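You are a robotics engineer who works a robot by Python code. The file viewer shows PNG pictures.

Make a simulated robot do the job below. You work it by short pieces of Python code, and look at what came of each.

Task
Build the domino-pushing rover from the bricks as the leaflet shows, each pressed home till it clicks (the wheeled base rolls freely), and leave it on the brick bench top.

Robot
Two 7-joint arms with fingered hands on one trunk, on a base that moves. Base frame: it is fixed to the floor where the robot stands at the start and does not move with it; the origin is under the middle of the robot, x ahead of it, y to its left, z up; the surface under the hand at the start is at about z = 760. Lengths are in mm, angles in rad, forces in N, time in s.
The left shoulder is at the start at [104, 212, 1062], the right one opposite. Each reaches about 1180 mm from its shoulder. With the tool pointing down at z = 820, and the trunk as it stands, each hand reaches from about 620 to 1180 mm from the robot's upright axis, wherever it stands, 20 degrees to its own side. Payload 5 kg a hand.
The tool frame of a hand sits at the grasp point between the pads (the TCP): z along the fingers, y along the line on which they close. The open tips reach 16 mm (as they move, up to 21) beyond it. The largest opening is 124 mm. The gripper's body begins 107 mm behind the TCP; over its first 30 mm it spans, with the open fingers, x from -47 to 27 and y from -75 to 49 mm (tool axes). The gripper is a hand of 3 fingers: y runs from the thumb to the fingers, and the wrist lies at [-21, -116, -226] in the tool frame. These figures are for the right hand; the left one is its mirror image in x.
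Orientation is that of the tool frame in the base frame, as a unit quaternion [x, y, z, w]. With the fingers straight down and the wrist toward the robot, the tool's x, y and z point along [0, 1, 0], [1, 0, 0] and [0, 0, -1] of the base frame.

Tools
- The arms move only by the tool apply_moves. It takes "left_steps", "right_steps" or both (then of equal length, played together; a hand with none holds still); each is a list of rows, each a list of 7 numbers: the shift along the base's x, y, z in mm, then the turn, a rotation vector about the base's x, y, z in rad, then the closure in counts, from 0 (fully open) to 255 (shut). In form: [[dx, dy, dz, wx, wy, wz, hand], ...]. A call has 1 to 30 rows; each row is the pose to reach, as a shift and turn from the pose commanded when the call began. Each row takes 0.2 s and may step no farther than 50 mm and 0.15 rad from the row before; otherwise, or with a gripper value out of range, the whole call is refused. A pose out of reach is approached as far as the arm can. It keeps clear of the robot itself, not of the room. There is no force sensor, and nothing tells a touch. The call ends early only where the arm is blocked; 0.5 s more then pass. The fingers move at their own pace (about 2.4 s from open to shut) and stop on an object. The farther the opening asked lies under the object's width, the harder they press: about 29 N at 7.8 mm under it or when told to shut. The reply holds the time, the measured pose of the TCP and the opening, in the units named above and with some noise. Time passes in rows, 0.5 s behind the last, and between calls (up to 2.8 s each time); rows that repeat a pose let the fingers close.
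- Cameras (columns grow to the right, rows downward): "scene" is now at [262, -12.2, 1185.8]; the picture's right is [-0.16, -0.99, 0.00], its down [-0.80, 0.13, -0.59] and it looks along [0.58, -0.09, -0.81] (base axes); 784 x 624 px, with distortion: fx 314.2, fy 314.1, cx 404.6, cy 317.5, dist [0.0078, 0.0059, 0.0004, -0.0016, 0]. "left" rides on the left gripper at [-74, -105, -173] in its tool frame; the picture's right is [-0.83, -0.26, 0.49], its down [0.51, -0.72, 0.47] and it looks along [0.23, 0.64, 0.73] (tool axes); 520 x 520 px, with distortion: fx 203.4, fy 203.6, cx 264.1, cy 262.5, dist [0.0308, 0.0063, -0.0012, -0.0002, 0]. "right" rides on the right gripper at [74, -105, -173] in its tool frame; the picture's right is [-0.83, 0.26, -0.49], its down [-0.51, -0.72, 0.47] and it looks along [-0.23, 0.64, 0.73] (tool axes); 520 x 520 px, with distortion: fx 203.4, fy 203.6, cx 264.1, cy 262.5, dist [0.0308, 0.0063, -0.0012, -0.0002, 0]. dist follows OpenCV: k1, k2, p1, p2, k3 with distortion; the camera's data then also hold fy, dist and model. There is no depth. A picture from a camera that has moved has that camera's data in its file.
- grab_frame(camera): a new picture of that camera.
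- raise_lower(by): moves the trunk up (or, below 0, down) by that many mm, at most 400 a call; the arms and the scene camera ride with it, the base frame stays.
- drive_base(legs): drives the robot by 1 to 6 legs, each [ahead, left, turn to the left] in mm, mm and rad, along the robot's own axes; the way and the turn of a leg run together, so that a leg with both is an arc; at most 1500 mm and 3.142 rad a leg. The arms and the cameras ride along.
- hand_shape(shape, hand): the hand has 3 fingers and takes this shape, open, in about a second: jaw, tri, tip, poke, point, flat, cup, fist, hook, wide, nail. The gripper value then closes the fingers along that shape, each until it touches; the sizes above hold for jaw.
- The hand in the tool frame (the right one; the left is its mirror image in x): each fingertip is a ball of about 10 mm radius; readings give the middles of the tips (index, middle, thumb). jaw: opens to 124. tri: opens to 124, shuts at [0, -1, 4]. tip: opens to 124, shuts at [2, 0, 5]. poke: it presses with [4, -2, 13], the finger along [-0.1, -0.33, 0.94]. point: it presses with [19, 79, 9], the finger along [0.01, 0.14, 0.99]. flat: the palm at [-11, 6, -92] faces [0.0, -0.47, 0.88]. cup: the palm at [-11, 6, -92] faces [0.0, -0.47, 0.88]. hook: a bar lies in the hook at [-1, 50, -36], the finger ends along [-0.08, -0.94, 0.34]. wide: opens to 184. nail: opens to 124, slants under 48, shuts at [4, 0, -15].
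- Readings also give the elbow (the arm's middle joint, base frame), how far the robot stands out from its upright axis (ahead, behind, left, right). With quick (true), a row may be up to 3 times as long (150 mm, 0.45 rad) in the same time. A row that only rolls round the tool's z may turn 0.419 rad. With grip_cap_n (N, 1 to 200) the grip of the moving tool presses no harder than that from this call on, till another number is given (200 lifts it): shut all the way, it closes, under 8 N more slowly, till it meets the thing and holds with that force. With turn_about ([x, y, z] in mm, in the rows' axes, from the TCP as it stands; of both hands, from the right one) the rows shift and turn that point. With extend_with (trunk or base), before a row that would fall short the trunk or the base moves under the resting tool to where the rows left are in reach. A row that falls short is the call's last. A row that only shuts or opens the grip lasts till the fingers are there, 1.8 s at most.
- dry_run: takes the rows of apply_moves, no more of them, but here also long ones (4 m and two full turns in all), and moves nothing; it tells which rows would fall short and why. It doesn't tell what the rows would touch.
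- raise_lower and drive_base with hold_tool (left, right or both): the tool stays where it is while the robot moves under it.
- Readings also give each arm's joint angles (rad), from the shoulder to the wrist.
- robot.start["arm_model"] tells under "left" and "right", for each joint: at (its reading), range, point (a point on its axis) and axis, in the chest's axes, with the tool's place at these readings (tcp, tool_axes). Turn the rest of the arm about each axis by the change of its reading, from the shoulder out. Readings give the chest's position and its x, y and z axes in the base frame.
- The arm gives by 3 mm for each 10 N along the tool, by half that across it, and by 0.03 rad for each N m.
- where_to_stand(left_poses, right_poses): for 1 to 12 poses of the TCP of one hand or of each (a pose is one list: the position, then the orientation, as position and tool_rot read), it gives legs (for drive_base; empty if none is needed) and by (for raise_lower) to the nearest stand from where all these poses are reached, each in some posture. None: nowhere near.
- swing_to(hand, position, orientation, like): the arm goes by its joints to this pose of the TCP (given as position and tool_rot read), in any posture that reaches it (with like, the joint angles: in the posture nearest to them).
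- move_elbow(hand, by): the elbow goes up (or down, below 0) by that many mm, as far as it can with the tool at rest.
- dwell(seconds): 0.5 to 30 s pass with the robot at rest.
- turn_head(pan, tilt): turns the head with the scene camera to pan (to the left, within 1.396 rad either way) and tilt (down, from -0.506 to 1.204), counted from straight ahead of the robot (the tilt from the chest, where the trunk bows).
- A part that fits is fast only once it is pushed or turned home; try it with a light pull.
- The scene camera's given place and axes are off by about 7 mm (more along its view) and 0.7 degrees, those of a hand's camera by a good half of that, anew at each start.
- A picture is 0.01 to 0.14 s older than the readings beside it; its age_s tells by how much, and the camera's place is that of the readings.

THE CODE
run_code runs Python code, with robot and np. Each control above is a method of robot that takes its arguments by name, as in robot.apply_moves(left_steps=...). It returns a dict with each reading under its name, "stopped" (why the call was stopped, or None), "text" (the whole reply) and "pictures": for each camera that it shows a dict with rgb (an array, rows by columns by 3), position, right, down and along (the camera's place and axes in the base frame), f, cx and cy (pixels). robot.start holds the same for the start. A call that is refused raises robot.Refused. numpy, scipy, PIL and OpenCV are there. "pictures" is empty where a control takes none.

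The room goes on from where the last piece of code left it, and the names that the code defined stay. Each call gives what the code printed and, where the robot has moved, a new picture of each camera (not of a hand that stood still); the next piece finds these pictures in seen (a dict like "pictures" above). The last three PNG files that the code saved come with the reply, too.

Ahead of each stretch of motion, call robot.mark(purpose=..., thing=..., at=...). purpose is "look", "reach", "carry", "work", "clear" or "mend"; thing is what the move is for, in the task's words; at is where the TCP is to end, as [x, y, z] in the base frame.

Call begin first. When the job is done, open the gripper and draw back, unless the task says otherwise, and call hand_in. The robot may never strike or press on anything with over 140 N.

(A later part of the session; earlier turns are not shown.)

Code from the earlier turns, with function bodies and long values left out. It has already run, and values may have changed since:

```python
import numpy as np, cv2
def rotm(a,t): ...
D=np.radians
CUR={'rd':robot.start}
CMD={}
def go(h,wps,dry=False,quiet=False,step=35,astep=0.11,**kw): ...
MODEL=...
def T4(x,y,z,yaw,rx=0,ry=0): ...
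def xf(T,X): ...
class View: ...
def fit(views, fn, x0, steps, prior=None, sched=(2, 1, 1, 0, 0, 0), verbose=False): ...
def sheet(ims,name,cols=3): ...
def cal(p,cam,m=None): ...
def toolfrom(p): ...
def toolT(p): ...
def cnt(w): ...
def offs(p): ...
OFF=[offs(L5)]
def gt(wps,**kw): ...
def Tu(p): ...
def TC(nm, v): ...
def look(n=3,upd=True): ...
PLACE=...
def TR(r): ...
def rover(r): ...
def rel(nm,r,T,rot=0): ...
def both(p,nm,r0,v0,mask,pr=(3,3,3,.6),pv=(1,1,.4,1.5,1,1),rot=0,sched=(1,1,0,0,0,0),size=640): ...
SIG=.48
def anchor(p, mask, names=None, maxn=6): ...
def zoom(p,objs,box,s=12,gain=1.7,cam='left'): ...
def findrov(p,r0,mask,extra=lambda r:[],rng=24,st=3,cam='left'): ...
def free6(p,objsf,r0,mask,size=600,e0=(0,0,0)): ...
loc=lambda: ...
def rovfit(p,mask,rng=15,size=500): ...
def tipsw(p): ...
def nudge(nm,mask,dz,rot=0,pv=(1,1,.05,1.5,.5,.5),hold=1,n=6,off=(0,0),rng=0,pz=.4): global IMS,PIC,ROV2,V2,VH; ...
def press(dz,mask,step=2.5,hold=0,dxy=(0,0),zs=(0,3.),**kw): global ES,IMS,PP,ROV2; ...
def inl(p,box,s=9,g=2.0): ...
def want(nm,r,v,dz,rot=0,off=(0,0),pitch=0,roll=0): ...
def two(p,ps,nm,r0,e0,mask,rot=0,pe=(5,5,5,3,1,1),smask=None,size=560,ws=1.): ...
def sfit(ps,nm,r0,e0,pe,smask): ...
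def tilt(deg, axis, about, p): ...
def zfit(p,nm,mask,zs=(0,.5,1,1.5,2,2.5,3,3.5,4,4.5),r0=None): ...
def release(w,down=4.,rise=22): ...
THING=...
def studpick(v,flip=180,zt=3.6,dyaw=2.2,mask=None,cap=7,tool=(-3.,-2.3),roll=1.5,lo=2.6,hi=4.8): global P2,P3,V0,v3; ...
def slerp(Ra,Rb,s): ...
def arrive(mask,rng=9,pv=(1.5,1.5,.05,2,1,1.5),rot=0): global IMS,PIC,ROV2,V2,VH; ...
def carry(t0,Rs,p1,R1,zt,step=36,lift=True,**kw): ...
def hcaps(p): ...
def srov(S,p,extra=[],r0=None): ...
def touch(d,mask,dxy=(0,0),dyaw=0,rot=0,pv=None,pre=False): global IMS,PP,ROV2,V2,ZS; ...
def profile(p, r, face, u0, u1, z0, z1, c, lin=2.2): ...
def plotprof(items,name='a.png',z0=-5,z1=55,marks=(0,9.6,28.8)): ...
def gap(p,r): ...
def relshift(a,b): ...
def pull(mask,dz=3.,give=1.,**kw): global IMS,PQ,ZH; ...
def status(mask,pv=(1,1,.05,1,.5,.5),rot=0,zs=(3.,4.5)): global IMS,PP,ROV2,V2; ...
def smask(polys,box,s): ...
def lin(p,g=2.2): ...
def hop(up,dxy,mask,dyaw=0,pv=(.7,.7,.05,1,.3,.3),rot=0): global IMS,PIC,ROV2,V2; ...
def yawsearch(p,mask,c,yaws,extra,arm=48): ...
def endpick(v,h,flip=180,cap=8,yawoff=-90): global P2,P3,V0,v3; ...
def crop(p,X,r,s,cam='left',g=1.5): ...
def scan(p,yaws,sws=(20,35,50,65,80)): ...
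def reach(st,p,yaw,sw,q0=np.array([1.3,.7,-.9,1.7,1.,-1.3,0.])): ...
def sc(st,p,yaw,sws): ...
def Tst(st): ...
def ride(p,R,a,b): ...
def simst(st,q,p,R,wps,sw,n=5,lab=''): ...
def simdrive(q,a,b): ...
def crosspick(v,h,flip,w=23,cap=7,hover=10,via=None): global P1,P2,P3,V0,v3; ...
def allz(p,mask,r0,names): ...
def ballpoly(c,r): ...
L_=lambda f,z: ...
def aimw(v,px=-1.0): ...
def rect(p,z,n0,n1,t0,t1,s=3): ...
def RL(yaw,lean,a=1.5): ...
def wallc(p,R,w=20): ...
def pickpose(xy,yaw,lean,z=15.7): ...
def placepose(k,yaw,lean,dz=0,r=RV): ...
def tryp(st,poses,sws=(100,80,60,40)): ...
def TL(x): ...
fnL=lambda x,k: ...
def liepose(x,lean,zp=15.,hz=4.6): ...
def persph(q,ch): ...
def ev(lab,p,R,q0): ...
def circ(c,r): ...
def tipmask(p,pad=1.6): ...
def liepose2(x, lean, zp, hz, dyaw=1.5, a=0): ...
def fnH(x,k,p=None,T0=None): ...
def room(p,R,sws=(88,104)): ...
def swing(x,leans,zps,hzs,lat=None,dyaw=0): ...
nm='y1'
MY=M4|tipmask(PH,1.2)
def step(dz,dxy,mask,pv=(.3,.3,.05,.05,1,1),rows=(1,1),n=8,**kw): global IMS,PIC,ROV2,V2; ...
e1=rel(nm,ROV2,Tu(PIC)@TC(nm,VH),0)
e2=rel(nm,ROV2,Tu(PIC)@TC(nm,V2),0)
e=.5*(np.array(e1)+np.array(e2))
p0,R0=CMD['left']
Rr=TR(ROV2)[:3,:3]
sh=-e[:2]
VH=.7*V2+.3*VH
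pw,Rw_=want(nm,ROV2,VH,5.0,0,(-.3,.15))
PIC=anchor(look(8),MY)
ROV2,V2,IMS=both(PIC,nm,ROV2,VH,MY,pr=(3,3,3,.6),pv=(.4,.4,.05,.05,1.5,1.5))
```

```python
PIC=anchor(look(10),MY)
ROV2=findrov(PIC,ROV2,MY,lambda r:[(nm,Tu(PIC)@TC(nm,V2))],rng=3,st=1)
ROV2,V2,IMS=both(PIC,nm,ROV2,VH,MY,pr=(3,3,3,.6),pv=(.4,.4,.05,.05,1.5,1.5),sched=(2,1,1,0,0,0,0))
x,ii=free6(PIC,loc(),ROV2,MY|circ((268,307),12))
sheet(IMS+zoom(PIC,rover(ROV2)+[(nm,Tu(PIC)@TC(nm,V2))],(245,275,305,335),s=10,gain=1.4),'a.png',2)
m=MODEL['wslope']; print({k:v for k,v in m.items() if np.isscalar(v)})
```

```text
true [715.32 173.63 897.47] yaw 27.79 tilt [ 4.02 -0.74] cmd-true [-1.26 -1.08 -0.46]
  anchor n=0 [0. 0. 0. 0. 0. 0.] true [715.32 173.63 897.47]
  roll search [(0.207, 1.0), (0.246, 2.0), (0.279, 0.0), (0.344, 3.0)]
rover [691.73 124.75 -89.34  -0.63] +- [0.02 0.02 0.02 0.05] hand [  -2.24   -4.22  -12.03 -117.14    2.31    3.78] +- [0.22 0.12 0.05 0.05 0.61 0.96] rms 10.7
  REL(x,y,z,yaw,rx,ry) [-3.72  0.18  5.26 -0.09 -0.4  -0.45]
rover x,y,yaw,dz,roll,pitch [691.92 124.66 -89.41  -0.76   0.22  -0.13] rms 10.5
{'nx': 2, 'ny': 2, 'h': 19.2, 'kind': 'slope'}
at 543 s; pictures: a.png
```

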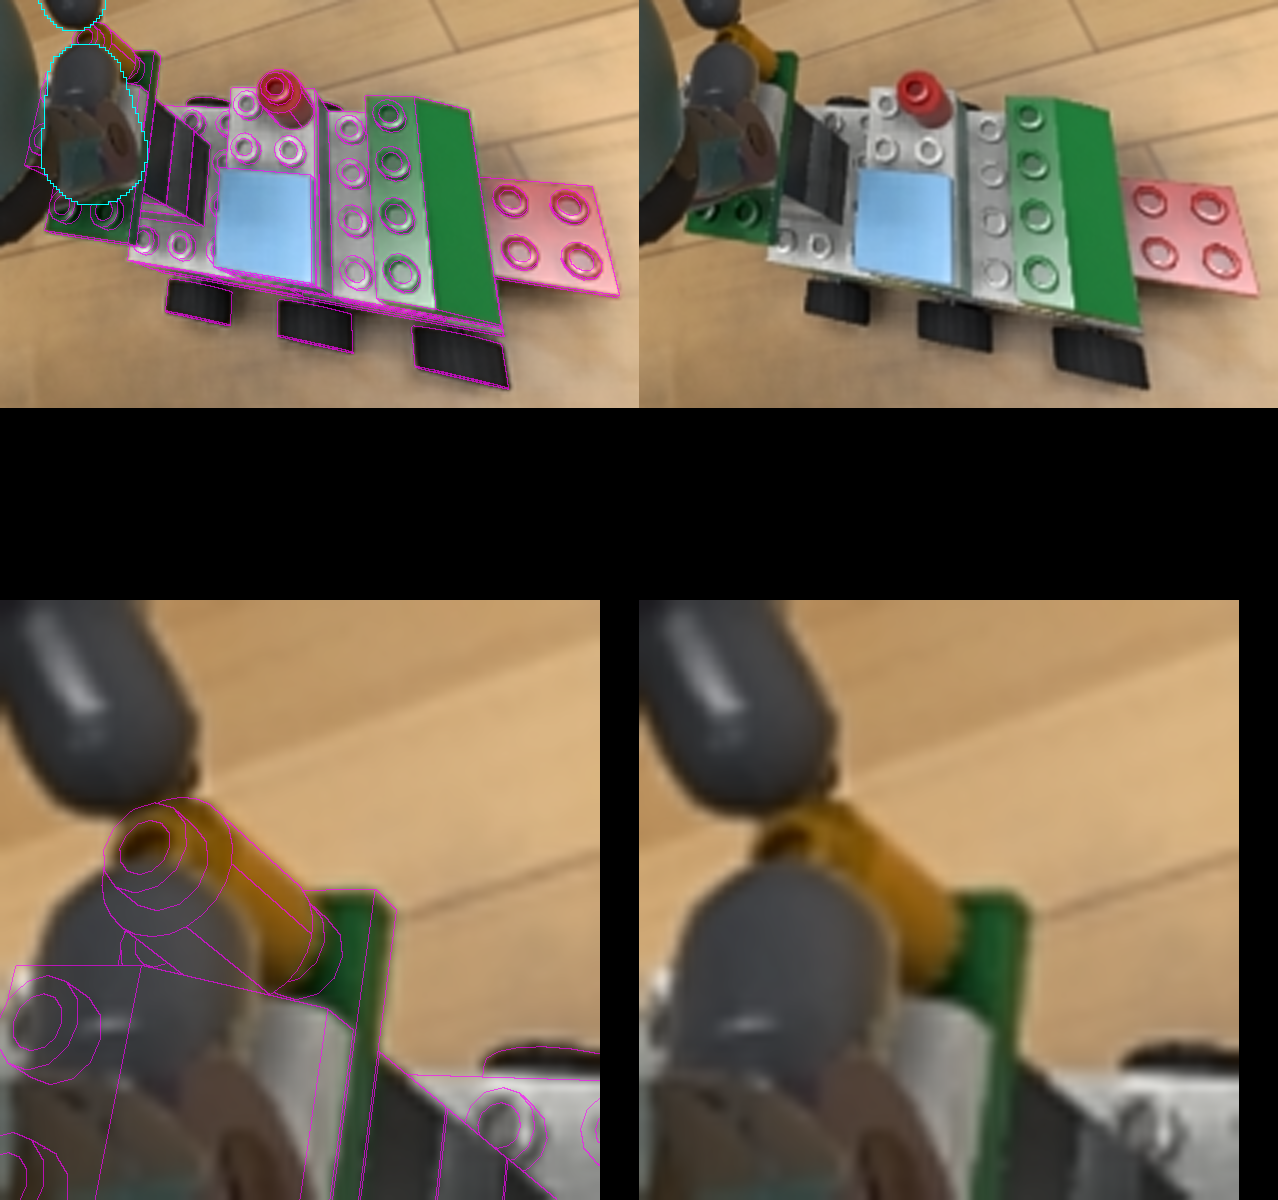

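```python
VH=.6*V2+.4*VH; VH[2]=-12.02; e=rel(nm,ROV2,Tu(PIC)@TC(nm,VH),0)
p0,R0=CMD['left']; Rr=TR(ROV2)[:3,:3]
r=go('left',[(p0+Rr@np.r_[0,1.2,.6],None,None),(p0+Rr@np.r_[2,1.4,.6],None,None),(p0+Rr@np.r_[-e[0],1.0,.3],None,None),(None,None,None)],quiet=True)
def meas2(mask,pv=(.4,.4,.05,.05,1.5,1.5),n=8):
    global PIC,ROV2,V2,IMS
    PIC=anchor(look(n),mask)
    ROV2=findrov(PIC,ROV2,mask,lambda r:[(nm,Tu(PIC)@TC(nm,VH))],rng=4,st=1)
    ROV2,V2,IMS=both(PIC,nm,ROV2,VH,mask,pr=(3,3,3,.6),pv=pv)
    print('   tips',CUR['rd']['left_fingertips'],CUR['rd']['left_width'],'e',np.round(toolfrom(PIC)[0]-np.r_[ROV2[:2],ROV2[3]]-CMD['left'][0]+[691.5,125,0],2))
    sheet(zoom(PIC,rover(ROV2)+[(nm,Tu(PIC)@TC(nm,V2))],(245,275,305,335),s=10,gain=1.4),'a.png',2)
meas2(MY)
```

```text
true [715.86 169.15 897.81] yaw 27.81 tilt [ 4.13 -0.7 ] cmd-true [-0.76 -0.42 -0.5 ]
  anchor n=0 [0. 0. 0. 0. 0. 0.] true [715.86 169.15 897.81]
  roll search [(0.195, 3.0), (0.239, 4.0), (0.262, 2.0), (0.351, 1.0)]
rover [691.73 121.68 -89.32  -0.43] +- [0.02 0.02 0.02 0.05] hand [  -2.54   -4.51  -12.02 -117.14    0.89    2.43] +- [0.14 0.1  0.05 0.05 0.52 0.79] rms 10.4
  REL(x,y,z,yaw,rx,ry) [-1.8   0.92  5.4  -0.11  1.56 -1.06]
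   tips [[-5.7, 14.0, -14.5], [13.2, -3.7, -67.9], [-3.2, -16.4, -15.9]] 7.6 e [0.53 3.74 0.93]
at 544 s; pictures: scene, left, a.png
```

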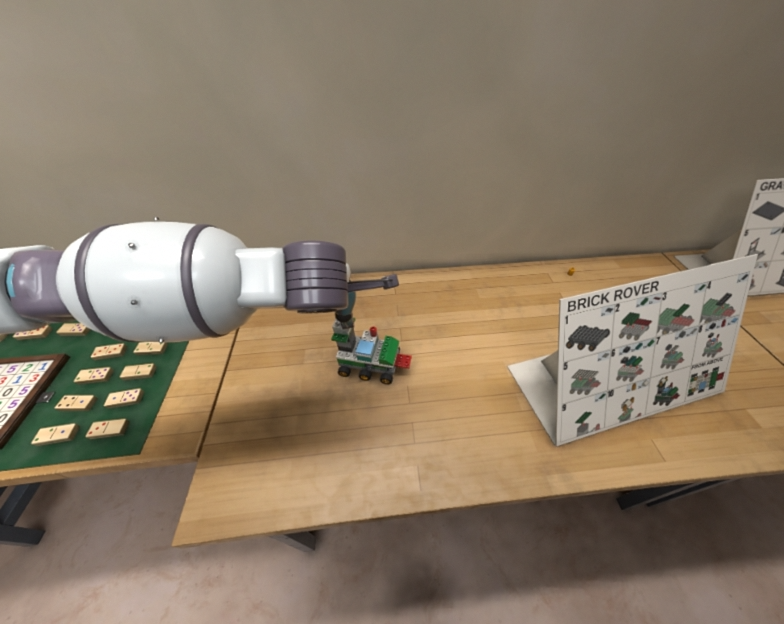

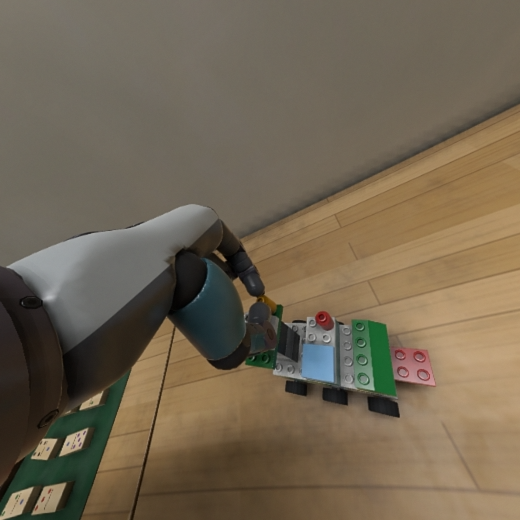

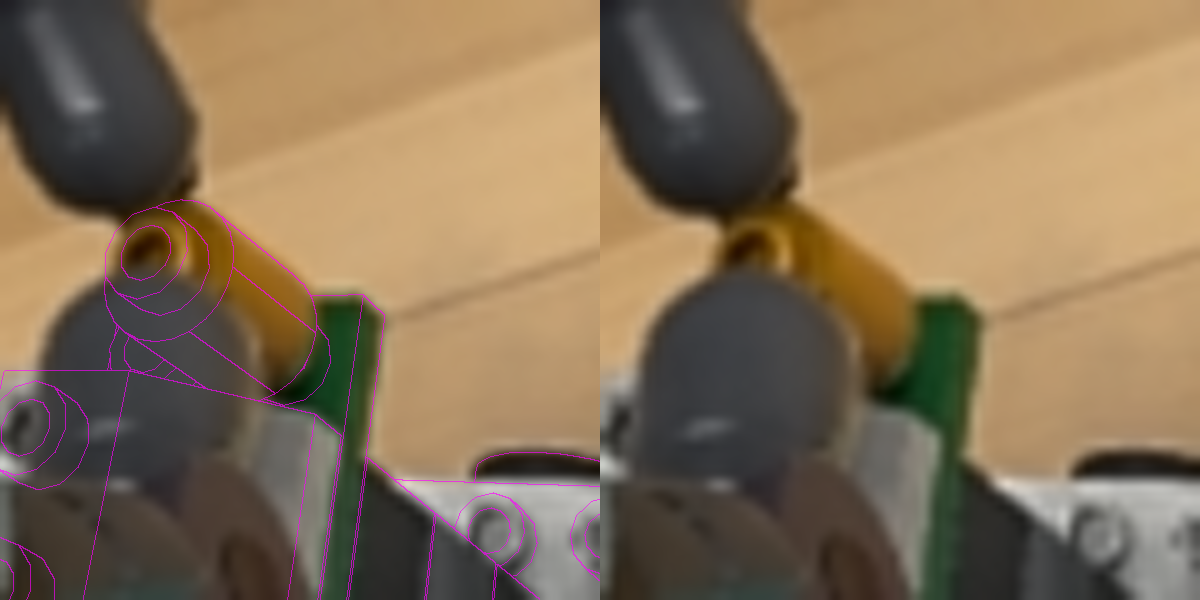

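```python
VH=V2.copy(); VH[2]=-12.9; VH[0]+=.5; VH[1]+=.35
ROV2,V2,IMS=both(PIC,nm,ROV2,VH,MY,pr=(3,3,3,.6),pv=(.6,.6,.05,.05,1.5,1.5))
rr,vv,ii=both(PIC,nm,ROV2,V2,MY,pr=(3,3,3,.6),pv=(2,2,2,.05,3,3))
```

```text
rover [691.73 121.68 -89.32  -0.42] +- [0.02 0.02 0.02 0.05] hand [  -2.     -4.24  -12.9  -117.14    0.46    2.29] +- [0.16 0.1  0.05 0.05 0.5  0.8 ] rms 10.4
  REL(x,y,z,yaw,rx,ry) [-2.22  1.39  4.53 -0.12  1.88 -1.38]
rover [691.73 121.68 -89.32  -0.42] +- [0.02 0.02 0.02 0.05] hand [  -1.79   -4.12  -13.24 -117.14    0.3     2.31] +- [0.31 0.26 0.54 0.05 0.57 1.07] rms 10.4
  REL(x,y,z,yaw,rx,ry) [-2.4   1.55  4.2  -0.13  1.94 -1.53]
at 544 s; pictures: none, as the robot has not moved
```

```python
VH=np.array([-2.0,-4.15,-12.9,-117.14,0.9,2.3])
pw,Rw_=want(nm,ROV2,VH,5.7,0,(0,.15)); p0,R0=CMD['left']; dR=OFF[0][1]
em=np.array([0.9,0.7,0.0])
pc=pw-em+[0,0,ROV2[3]*0]; print(p0,pc)
robot.mark(purpose='mend',thing=THING[nm],at=[float(x) for x in pw])
r=go('left',[(p0+[0,0,2.6],None,None,4),(pc+[0,0,.8],dR@Rw_,None,4),(pc,None,None),(None,None,None)],quiet=True)
meas2(MY)
```

```text
[715.1  168.73 897.32] [714.19 165.85 899.09]
  true [715.83 166.64 899.51] yaw 28.24 tilt [ 2.53 -0.03] cmd-true [-1.64 -0.8  -0.42]
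  anchor n=0 [0. 0. 0. 0. 0. 0.] true [715.83 166.64 899.51]
  roll search [(0.222, 0.0), (0.252, 1.0), (0.303, -1.0), (0.347, 2.0)]
rover [692.51 121.51 -89.35  -0.74] +- [0.02 0.02 0.02 0.06] hand [  -1.99   -4.35  -12.9  -117.14    0.14    1.71] +- [0.14 0.1  0.05 0.05 0.49 0.76] rms 10.8
  REL(x,y,z,yaw,rx,ry) [ 0.04  0.39  6.48  0.41  0.95 -0.73]
   tips [[-5.7, 14.0, -14.5], [13.2, -3.7, -67.9], [-3.2, -16.4, -15.9]] 7.6 e [0.62 4.29 1.16]
at 545 s; pictures: scene, a.png
```

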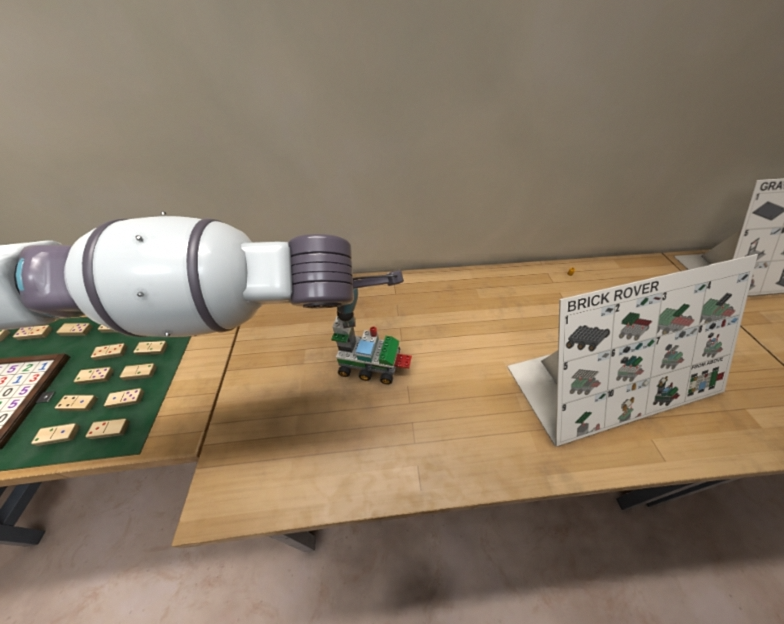

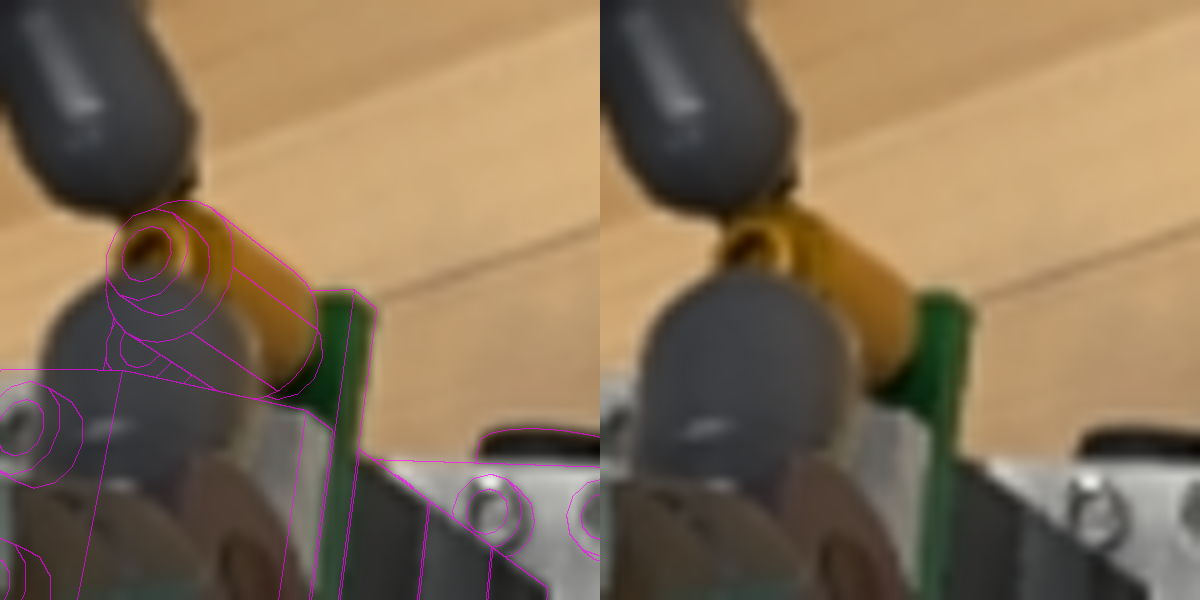

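```python
VH=.6*V2+.4*VH; VH[2]=-12.9
p0,R0=CMD['left']; Rr=TR(ROV2)[:3,:3]
robot.mark(purpose='work',thing=THING[nm],at=[715.5,166.5,893.])
r=go('left',[(p0+Rr@np.r_[0,-.3,-1.],None,None),(p0+Rr@np.r_[0,-.4,-2.2],None,None),(p0+Rr@np.r_[0,-.55,-3.3],None,None),(p0+Rr@np.r_[0,-.6,-4.1],None,None)],quiet=True)
meas2(MY,pv=(.4,.4,.3,.05,1.5,1.5))
```

```text
true [714.93 166.32 895.92] yaw 28.27 tilt [ 2.62 -0.04] cmd-true [-1.33 -0.49 -0.93]
  anchor n=0 [0. 0. 0. 0. 0. 0.] true [714.93 166.32 895.92]
  roll search [(0.265, 1.0), (0.306, 0.0), (0.32, 2.0), (0.38, -1.0)]
rover [691.42 120.67 -89.33  -1.22] +- [0.02 0.02 0.02 0.05] hand [  -1.81   -4.42  -12.85 -117.14   -0.18    3.18] +- [0.18 0.12 0.25 0.05 0.54 0.79] rms 11.0
  REL(x,y,z,yaw,rx,ry) [-0.33  0.62  3.43  0.39 -0.12 -1.7 ]
   tips [[-6.3, 13.1, -14.3], [13.2, -3.7, -67.9], [-3.2, -16.4, -15.9]] 7.6 e [1.42 4.82 2.15]
at 546 s; pictures: scene, left, a.png
```

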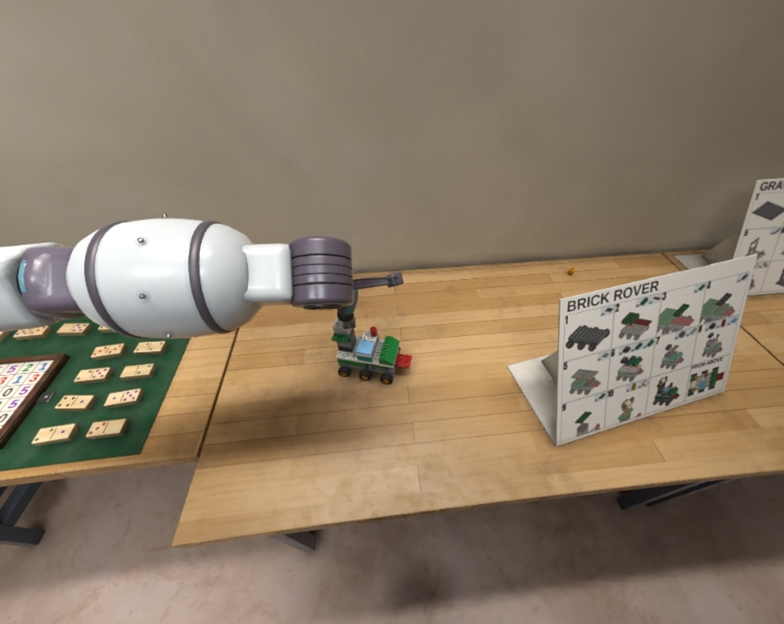

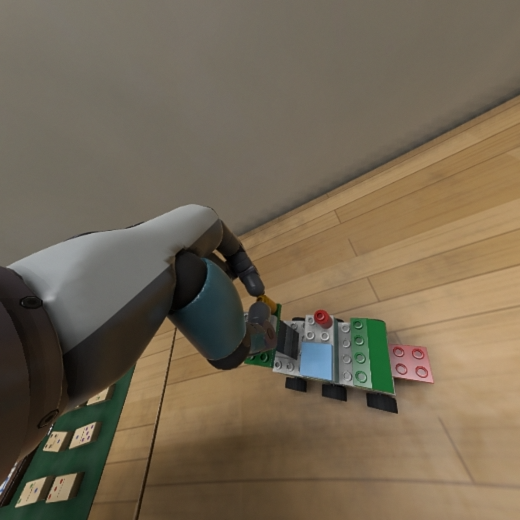

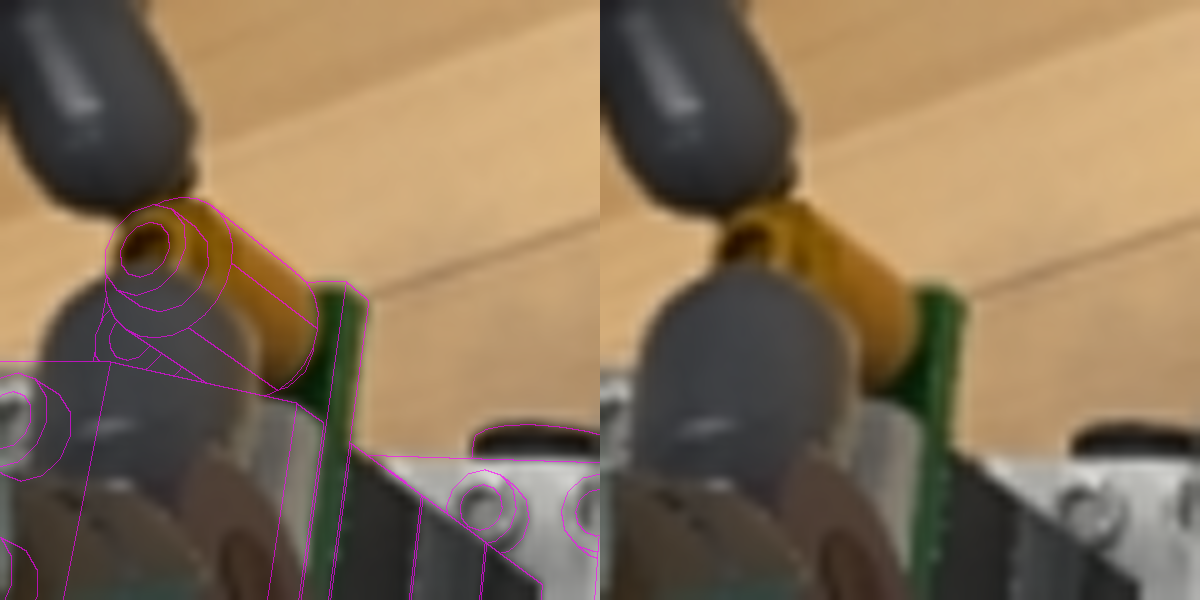

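```python
PP=anchor(look(16,upd=False),MY); Mt=tipmask(PP,1.2)
def localfit(p,mask,zs,rad=None,names=('greenpl2','wslope','black22','grey22','blue','w24','redcyl'),pt=2.):
    out=[]
    for z in zs:
        def fn(x,k): return [o for o in rover(x[:4]) if o[0]!=nm]+[(nm,TR(x[:4])@T4(*PLACE[nm],0)@T4(x[4],x[5],z,0,D(x[6]),D(x[7])))]
        x0=np.r_[ROV2,0,0,0,0]; ob=fn(x0,0); vw=View(cal(p,'left'),ob,focus=[i for i,o in enumerate(ob) if o[0] in names+(nm,)],mask=mask,sig=SIG,pad=5,SS=8)
        x,sd=fit([vw],fn,x0,(.3,.3,.3,.3,.3,.3,1,1),prior=(1,1,.1,.15,2,2,pt,pt),sched=(1,0,0,0,0,0)); print(z,x,sd[4:],'%.3f'%vw.cost); out.append(x)
    return out,zoom(p,fn(out[-1],0),(245,275,305,335),s=10,gain=1.4)
o,ims=localfit(PP,Mt,(2.8,3.6,4.4)); sheet(ims,'a.png',2)
```

```text
true [714.93 166.32 895.92] yaw 28.27 tilt [ 2.62 -0.04] cmd-true [-1.33 -0.49 -0.93]
  anchor n=0 [0. 0. 0. 0. 0. 0.] true [714.93 166.32 895.92]
2.8 [691.21 120.61 -89.23  -1.24  -0.73   1.01  -0.61  -1.95] [0.21 0.26 0.9  0.81] 0.318
3.6 [691.21 120.6  -89.23  -1.23  -0.21   0.63  -0.71  -2.04] [0.21 0.24 0.87 0.8 ] 0.319
4.4 [691.22 120.59 -89.22  -1.22   0.24   0.3   -0.65  -1.79] [0.21 0.23 0.82 0.78] 0.318
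at 546 s; pictures: a.png
```

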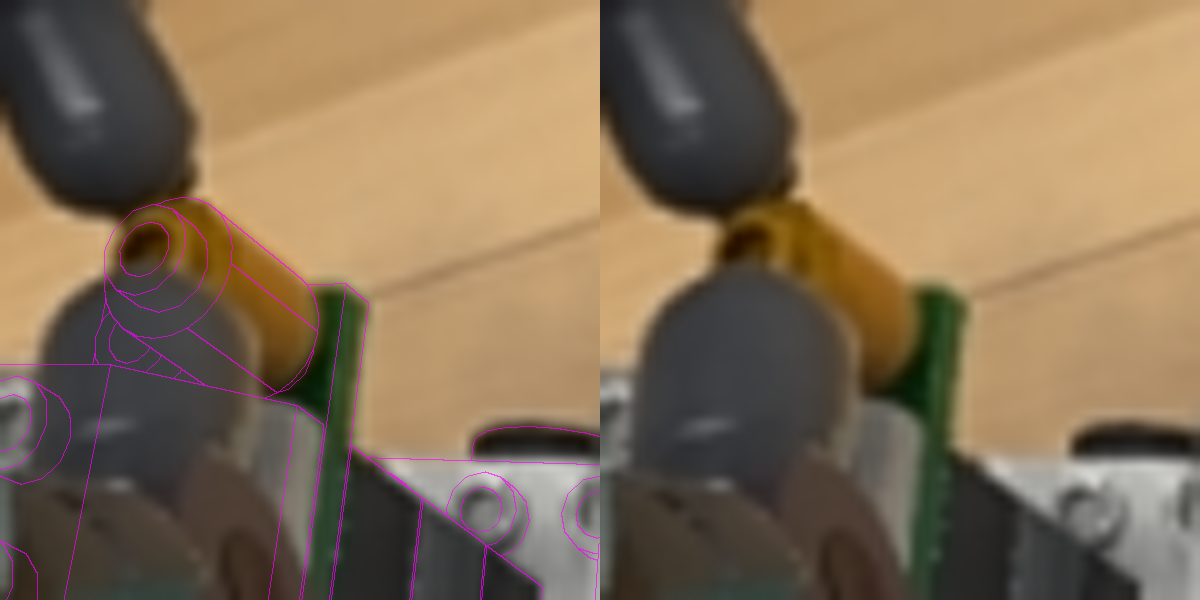

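```python
p0,R0=CMD['left']; Rr=TR(ROV2)[:3,:3]
r=go('left',[(p0+Rr@np.r_[-.1,-.45,0],None,None),(p0+Rr@np.r_[-.2,-.9,-.2],None,None),(p0+Rr@np.r_[-.2,-1.1,-.6],None,None),(None,None,None)],quiet=True)
meas2(MY,pv=(.4,.4,.3,.05,1.5,1.5)); PP=PIC
o,ims=localfit(PP,tipmask(PP,1.2),(2.8,3.6,4.4))
```

```text
true [713.8  167.92 895.59] yaw 28.22 tilt [2.53 0.01] cmd-true [-1.31 -1.9  -1.2 ]
  anchor n=0 [0. 0. 0. 0. 0. 0.] true [713.8  167.92 895.59]
  roll search [(0.208, 2.0), (0.24, 1.0), (0.276, 3.0), (0.341, 0.0)]
rover [691.94 118.96 -89.32  -0.27] +- [0.02 0.02 0.02 0.05] hand [  -1.24   -5.93  -12.82 -117.14   -1.97    2.17] +- [0.19 0.12 0.25 0.05 0.53 0.72] rms 10.1
  REL(x,y,z,yaw,rx,ry) [-2.4   0.48  2.24  0.32  1.5  -2.77]
   tips [[-6.3, 13.1, -14.3], [13.2, -4.4, -67.2], [-3.2, -16.4, -15.9]] 7.5 e [0.88 7.94 1.47]
2.8 [691.8  118.88 -89.26  -0.1   -0.17   0.21   0.14  -5.01] [0.2  0.24 1.08 0.82] 0.311
3.6 [691.8  118.88 -89.26  -0.1    0.29  -0.14   0.99  -6.43] [0.2  0.22 0.9  0.82] 0.306
4.4 [691.79 118.87 -89.26  -0.08   0.79  -0.57   0.77  -6.9 ] [0.22 0.2  0.71 0.76] 0.305
at 547 s; pictures: scene, a.png
```

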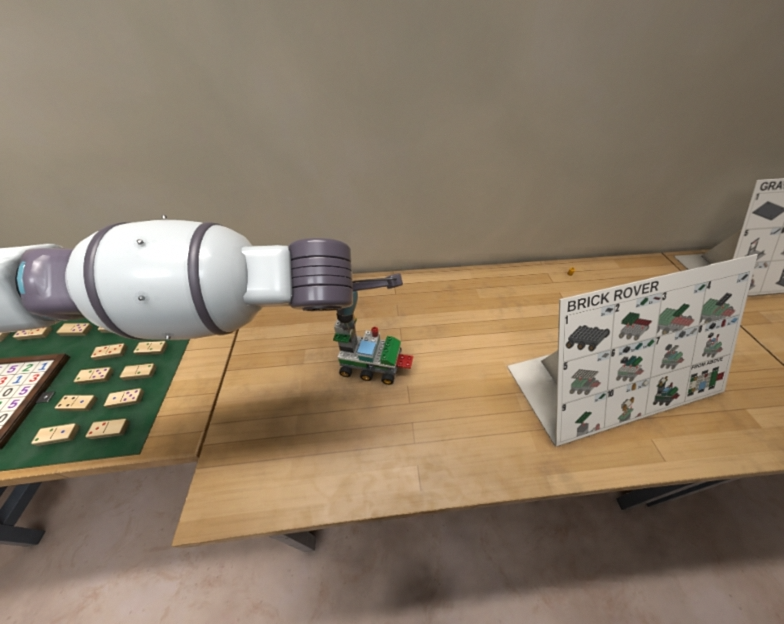

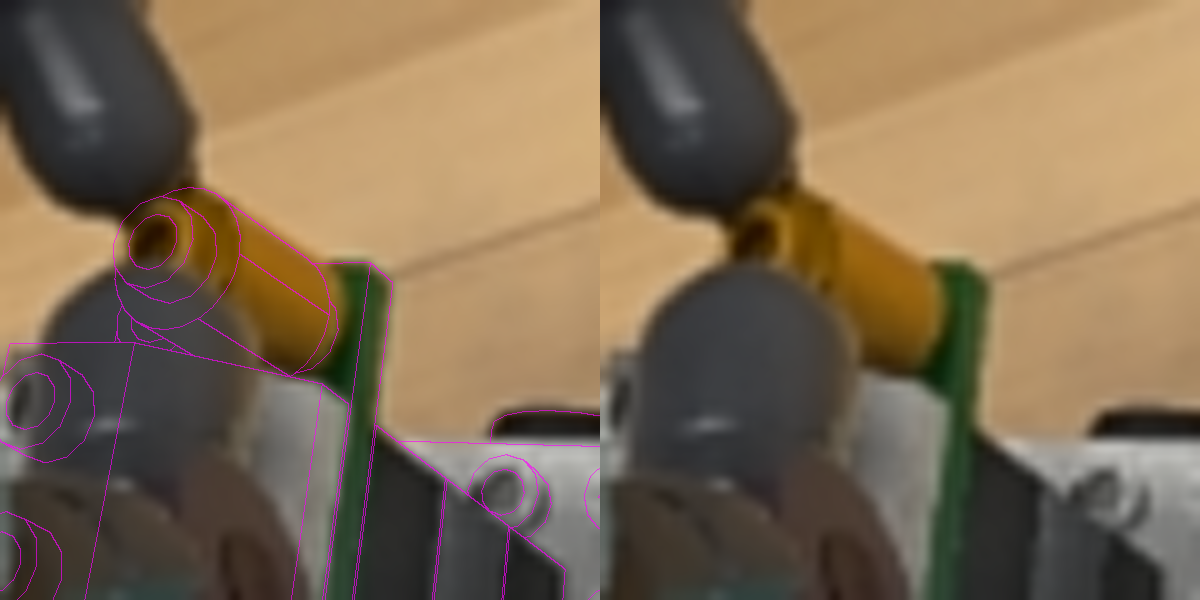

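```python
p0,R0=CMD['left']; Rr=TR(ROV2)[:3,:3]; piv=xf(TR(ROV2),np.array(PLACE[nm])+[0,0,3.5]); tt=toolfrom(PIC)[0]
VH=V2.copy()
W=[]
for a in (1.7,3.4,5.):
    Q=rotm(Rr[:,1],D(a)); W.append((p0+(Q@(tt-piv)+piv-tt)+Rr@np.r_[0,.08*a,-.06*a],Q@R0,None))
r=go('left',W+[(None,None,None)],quiet=True)
meas2(MY,pv=(1,1,.3,.05,3,3)); PP=PIC
o,ims=localfit(PP,tipmask(PP,1.2),(2.,2.8,3.6),pt=4)
```

```text
true [713.63 166.77 895.32] yaw 27.46 tilt [2.39 5.1 ] cmd-true [-0.73 -1.77 -0.52]
  anchor n=0 [0. 0. 0. 0. 0. 0.] true [713.63 166.77 895.32]
  roll search [(0.184, 2.0), (0.215, 3.0), (0.25, 1.0), (0.3, 4.0)]
rover [691.77 116.75 -89.38  -0.52] +- [0.02 0.02 0.01 0.05] hand [  -1.78   -7.47  -12.87 -117.14  -10.05    6.02] +- [0.24 0.14 0.26 0.05 0.64 1.05] rms 9.9
  REL(x,y,z,yaw,rx,ry) [-1.53  0.62  1.58 -0.38  1.64 -6.6 ]
   tips [[-6.3, 13.1, -14.3], [13.2, -4.4, -67.2], [-3.2, -16.4, -15.9]] 7.0 e [ 0.46 10.02  1.03]
2.0 [691.65 116.69 -89.27  -0.53  -0.84   0.32  -1.08  -3.38] [0.22 0.26 1.08 1.02] 0.281
2.8 [691.65 116.68 -89.27  -0.52  -0.03  -0.19  -1.63  -5.63] [0.23 0.22 1.1  0.96] 0.278
3.6 [691.65 116.68 -89.27  -0.51   0.61  -0.64  -1.5   -7.34] [0.23 0.24 1.04 1.02] 0.276
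at 548 s; pictures: scene, left, a.png
```

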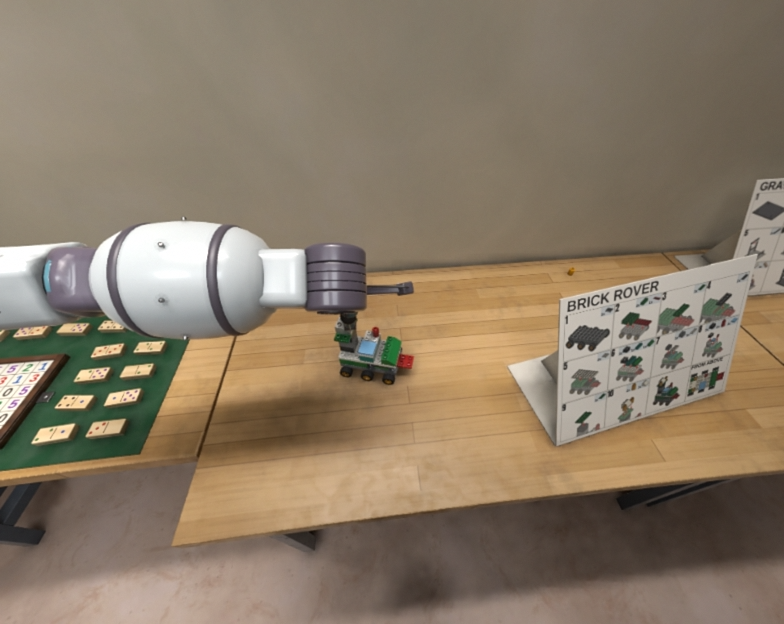

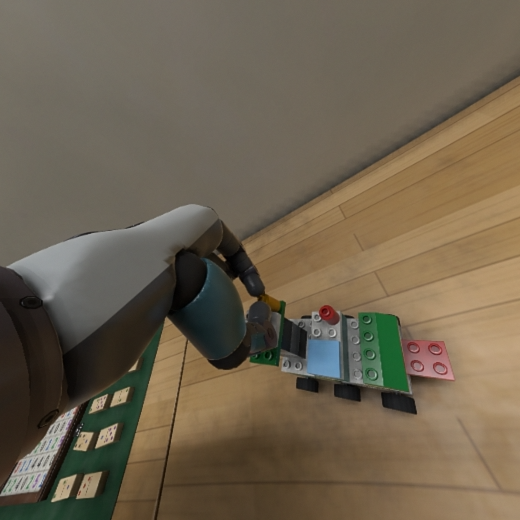

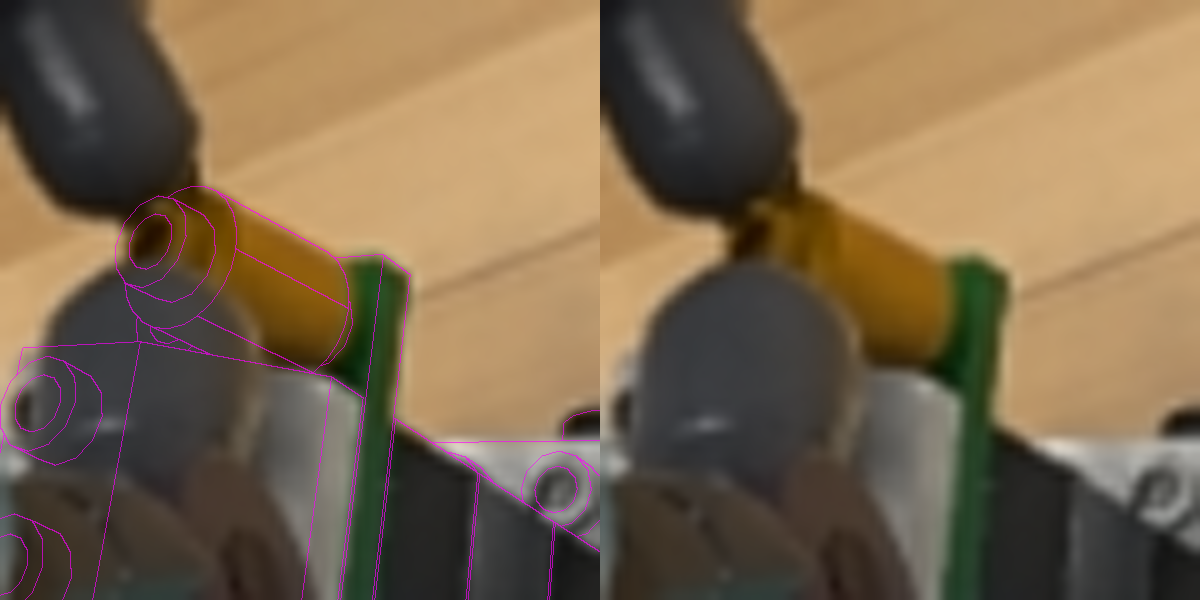

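```python
PINS=np.array([-3.6,-1.3,-2.5])
p0,R0=CMD['left']; tt,Rt0=toolfrom(PIC); dp,dR=offs(PIC)
Rv=RL(27.5,0,2.2); top=xf(TR(ROV2),np.array(PLACE[nm])+[-1.2,0,23.5+2.7]); ph=top+[0,0,6]-Rv@PINS; print(tt,ph)
em=np.array([1.0,0.9,0.6])
robot.mark(purpose='work',thing=THING[nm],at=[float(x) for x in ph-[0,0,8.7]])
r=go('left',[(None,None,cnt(20)),(p0+[0,0,7],None,None,7),(ph-em,dR@Rv,None,7)],quiet=True)
PP=anchor(look(10),MY); Mt=tipmask(PP,1.3)
ROV2=findrov(PP,ROV2,Mt,rng=5,st=1); ROV2,_=rovfit(PP,Mt,rng=3)
o,ims=localfit(PP,Mt,(2.,2.8,3.6),pt=4); sheet(ims,'a.png',2)
```

```text
[713.63 166.77 895.32] [714.9  162.04 910.12]
  true [714.03 162.37 909.97] yaw 27.62 tilt [2.11 0.96] cmd-true [-0.13 -1.23 -0.45]
  anchor n=0 [0. 0. 0. 0. 0. 0.] true [714.03 162.37 909.97]
  roll search [(0.23, 0.0), (0.247, -1.0), (0.303, 1.0), (0.323, -2.0)]
  roll search [(0.228, 0.0), (0.379, -3.0), (0.453, 3.0)]
rover [690.88 116.91 -89.46   0.18] rms 10.5
2.0 [690.73 116.81 -89.36   0.37  -0.49   0.3    1.65  -8.47] [0.24 0.21 0.79 0.99] 0.292
2.8 [690.73 116.81 -89.35   0.37  -0.14   0.12   2.16  -7.97] [0.26 0.26 0.9  1.05] 0.292
3.6 [690.73 116.81 -89.35   0.37   0.32  -0.24   2.07  -7.88] [0.23 0.22 0.83 0.88] 0.292
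at 550 s; pictures: scene, left, a.png
```

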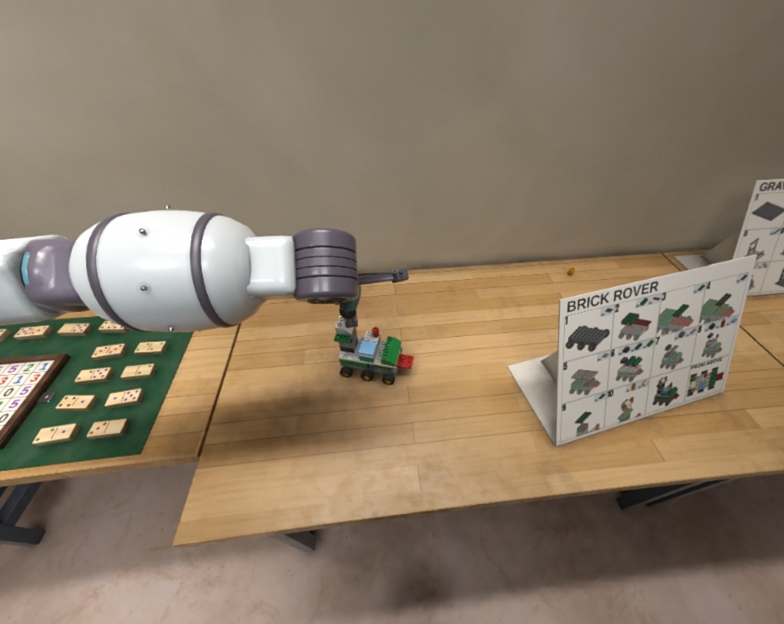

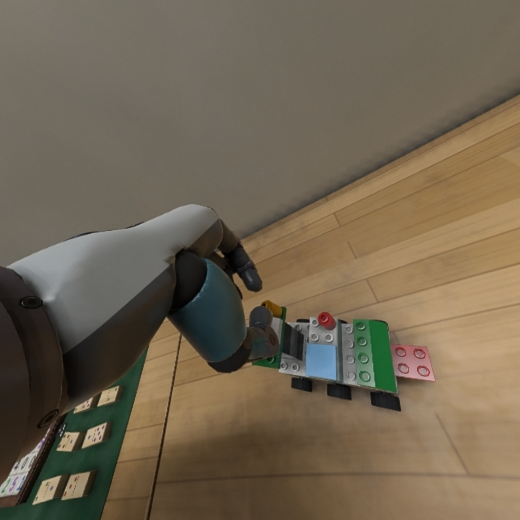

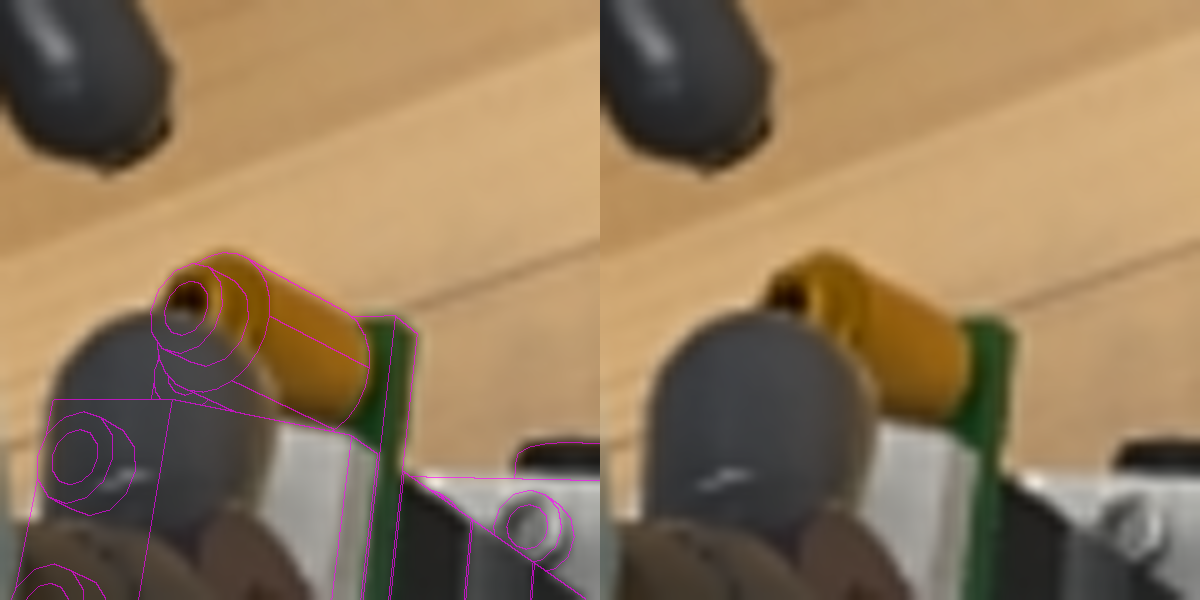

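```python
r=go('left',[(None,None,255),(None,None,None),(None,None,None)],grip_cap_n=6)
PIC=anchor(look(8),MY); Mt=tipmask(PIC,1.3); ROV2,_=rovfit(PIC,Mt,rng=3)
TS=lambda:TR(ROV2)@T4(*PLACE[nm],0)
print('balls in seat frame',xf(np.linalg.inv(TS()),tipsw(PIC)),'nail pt',xf(np.linalg.inv(TS())@toolT(PIC),PINS))
Tpart=T4(0.05,0,3.1,0,D(2),D(-8))
print('top',xf(Tpart,[0,0,23.4]))
sheet(zoom(PIC,rover(ROV2)+[(nm,TS()@Tpart)],(240,270,300,335),s=10,gain=1.5),'a.png',2)
```

```text
left t 552.2 pos [714.7 162.  910.3] err [0.8  0.86 0.78] yaw 27.6 rerr(deg) [-0.04 -0.01 -0.19] w 0.2 q [ 1.65  0.98 -1.48  2.25  0.61 -1.65  1.73] elb [426.8, 531.3, 1157.9] tips [[-7.0, 6.2, -13.8], [13.2, -5.3, -62.1], [-3.2, -9.6, -17.3]]
  true [714.28 162.05 909.87] yaw 27.61 tilt [2.1  0.97] cmd-true [-0.38 -0.91 -0.34]
  anchor n=0 [0. 0. 0. 0. 0. 0.] true [714.28 162.05 909.87]
  roll search [(0.204, 0.0), (0.406, -3.0), (0.454, 3.0)]
rover [690.94 117.14 -89.39   0.26] rms 11.0
balls in seat frame [[-1.01  8.01 42.77]
 [ 2.83 -7.91 45.62]] nail pt [-0.82  0.2  31.17]
top [-3.21 -0.81 26.26]
at 552 s; pictures: scene, left, a.png
```

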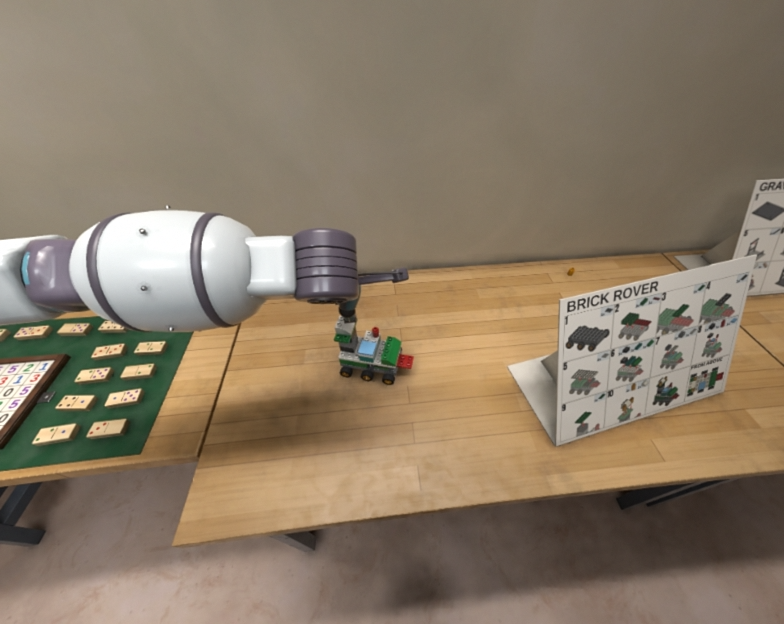

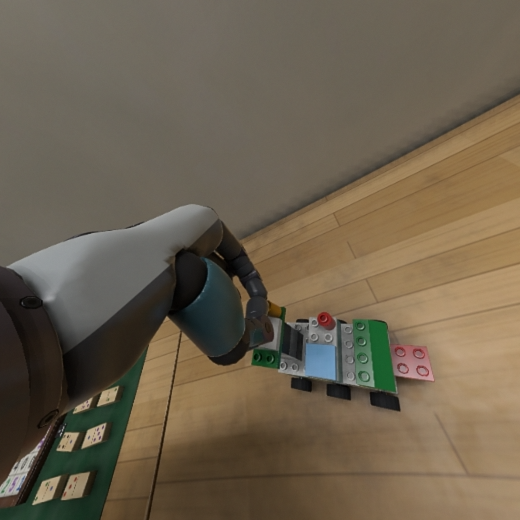

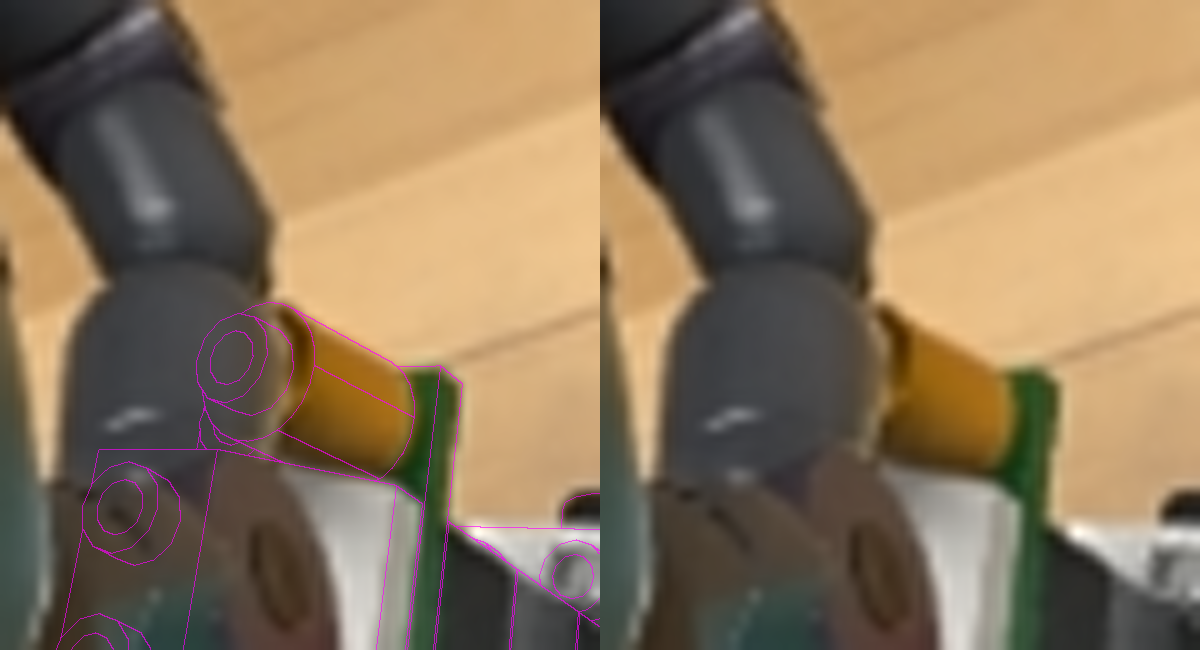

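```python
p0,R0=CMD['left']; Rr=TR(ROV2)[:3,:3]
r=go('left',[(p0+Rr@np.r_[.2,-1.7,-2.],None,None),(p0+Rr@np.r_[.2,-1.7,-3.8],None,None),(p0+Rr@np.r_[.2,-1.7,-5.2],None,None),(p0+Rr@np.r_[.2,-1.7,-6.5],None,None)],quiet=True)
def topstat(zs=(0,1.5,3.)):
    global PIC,ROV2,Mt,o
    PIC=anchor(look(8,upd=False),MY); Mt=tipmask(PIC,1.3); ROV2,_=rovfit(PIC,Mt,rng=6)
    print('balls in seat frame',xf(np.linalg.inv(TS()),tipsw(PIC)),'e_z %.2f'%(toolfrom(PIC)[0][2]-ROV2[3]-CMD['left'][0][2]))
    o,ims=localfit(PIC,Mt,zs,pt=4); sheet(ims,'a.png',2)
topstat()
```

```text
true [712.63 161.46 903.1 ] yaw 27.59 tilt [2.1  0.98] cmd-true [-0.43 -0.54 -0.07]
  anchor n=0 [0. 0. 0. 0. 0. 0.] true [712.63 161.46 903.1 ]
  roll search [(0.201, 0.0), (0.412, 3.0), (0.451, -3.0), (0.553, 6.0)]
rover [690.89 116.79 -89.38  -0.24] rms 10.8
balls in seat frame [[-0.78  6.41 36.5 ]
 [ 3.05 -9.52 39.35]] e_z 0.31
0 [690.77 116.67 -89.3   -0.06  -1.57   1.06   4.4   -3.59] [0.26 0.29 1.63 2.51] 0.308
1.5 [690.77 116.67 -89.3   -0.06  -0.63   0.36   2.92  -5.84] [0.27 0.22 1.49 2.15] 0.308
3.0 [690.78 116.69 -89.3   -0.12   0.02  -0.08   3.89  -3.67] [0.28 0.24 1.63 2.49] 0.306
at 553 s; pictures: scene, left, a.png
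```

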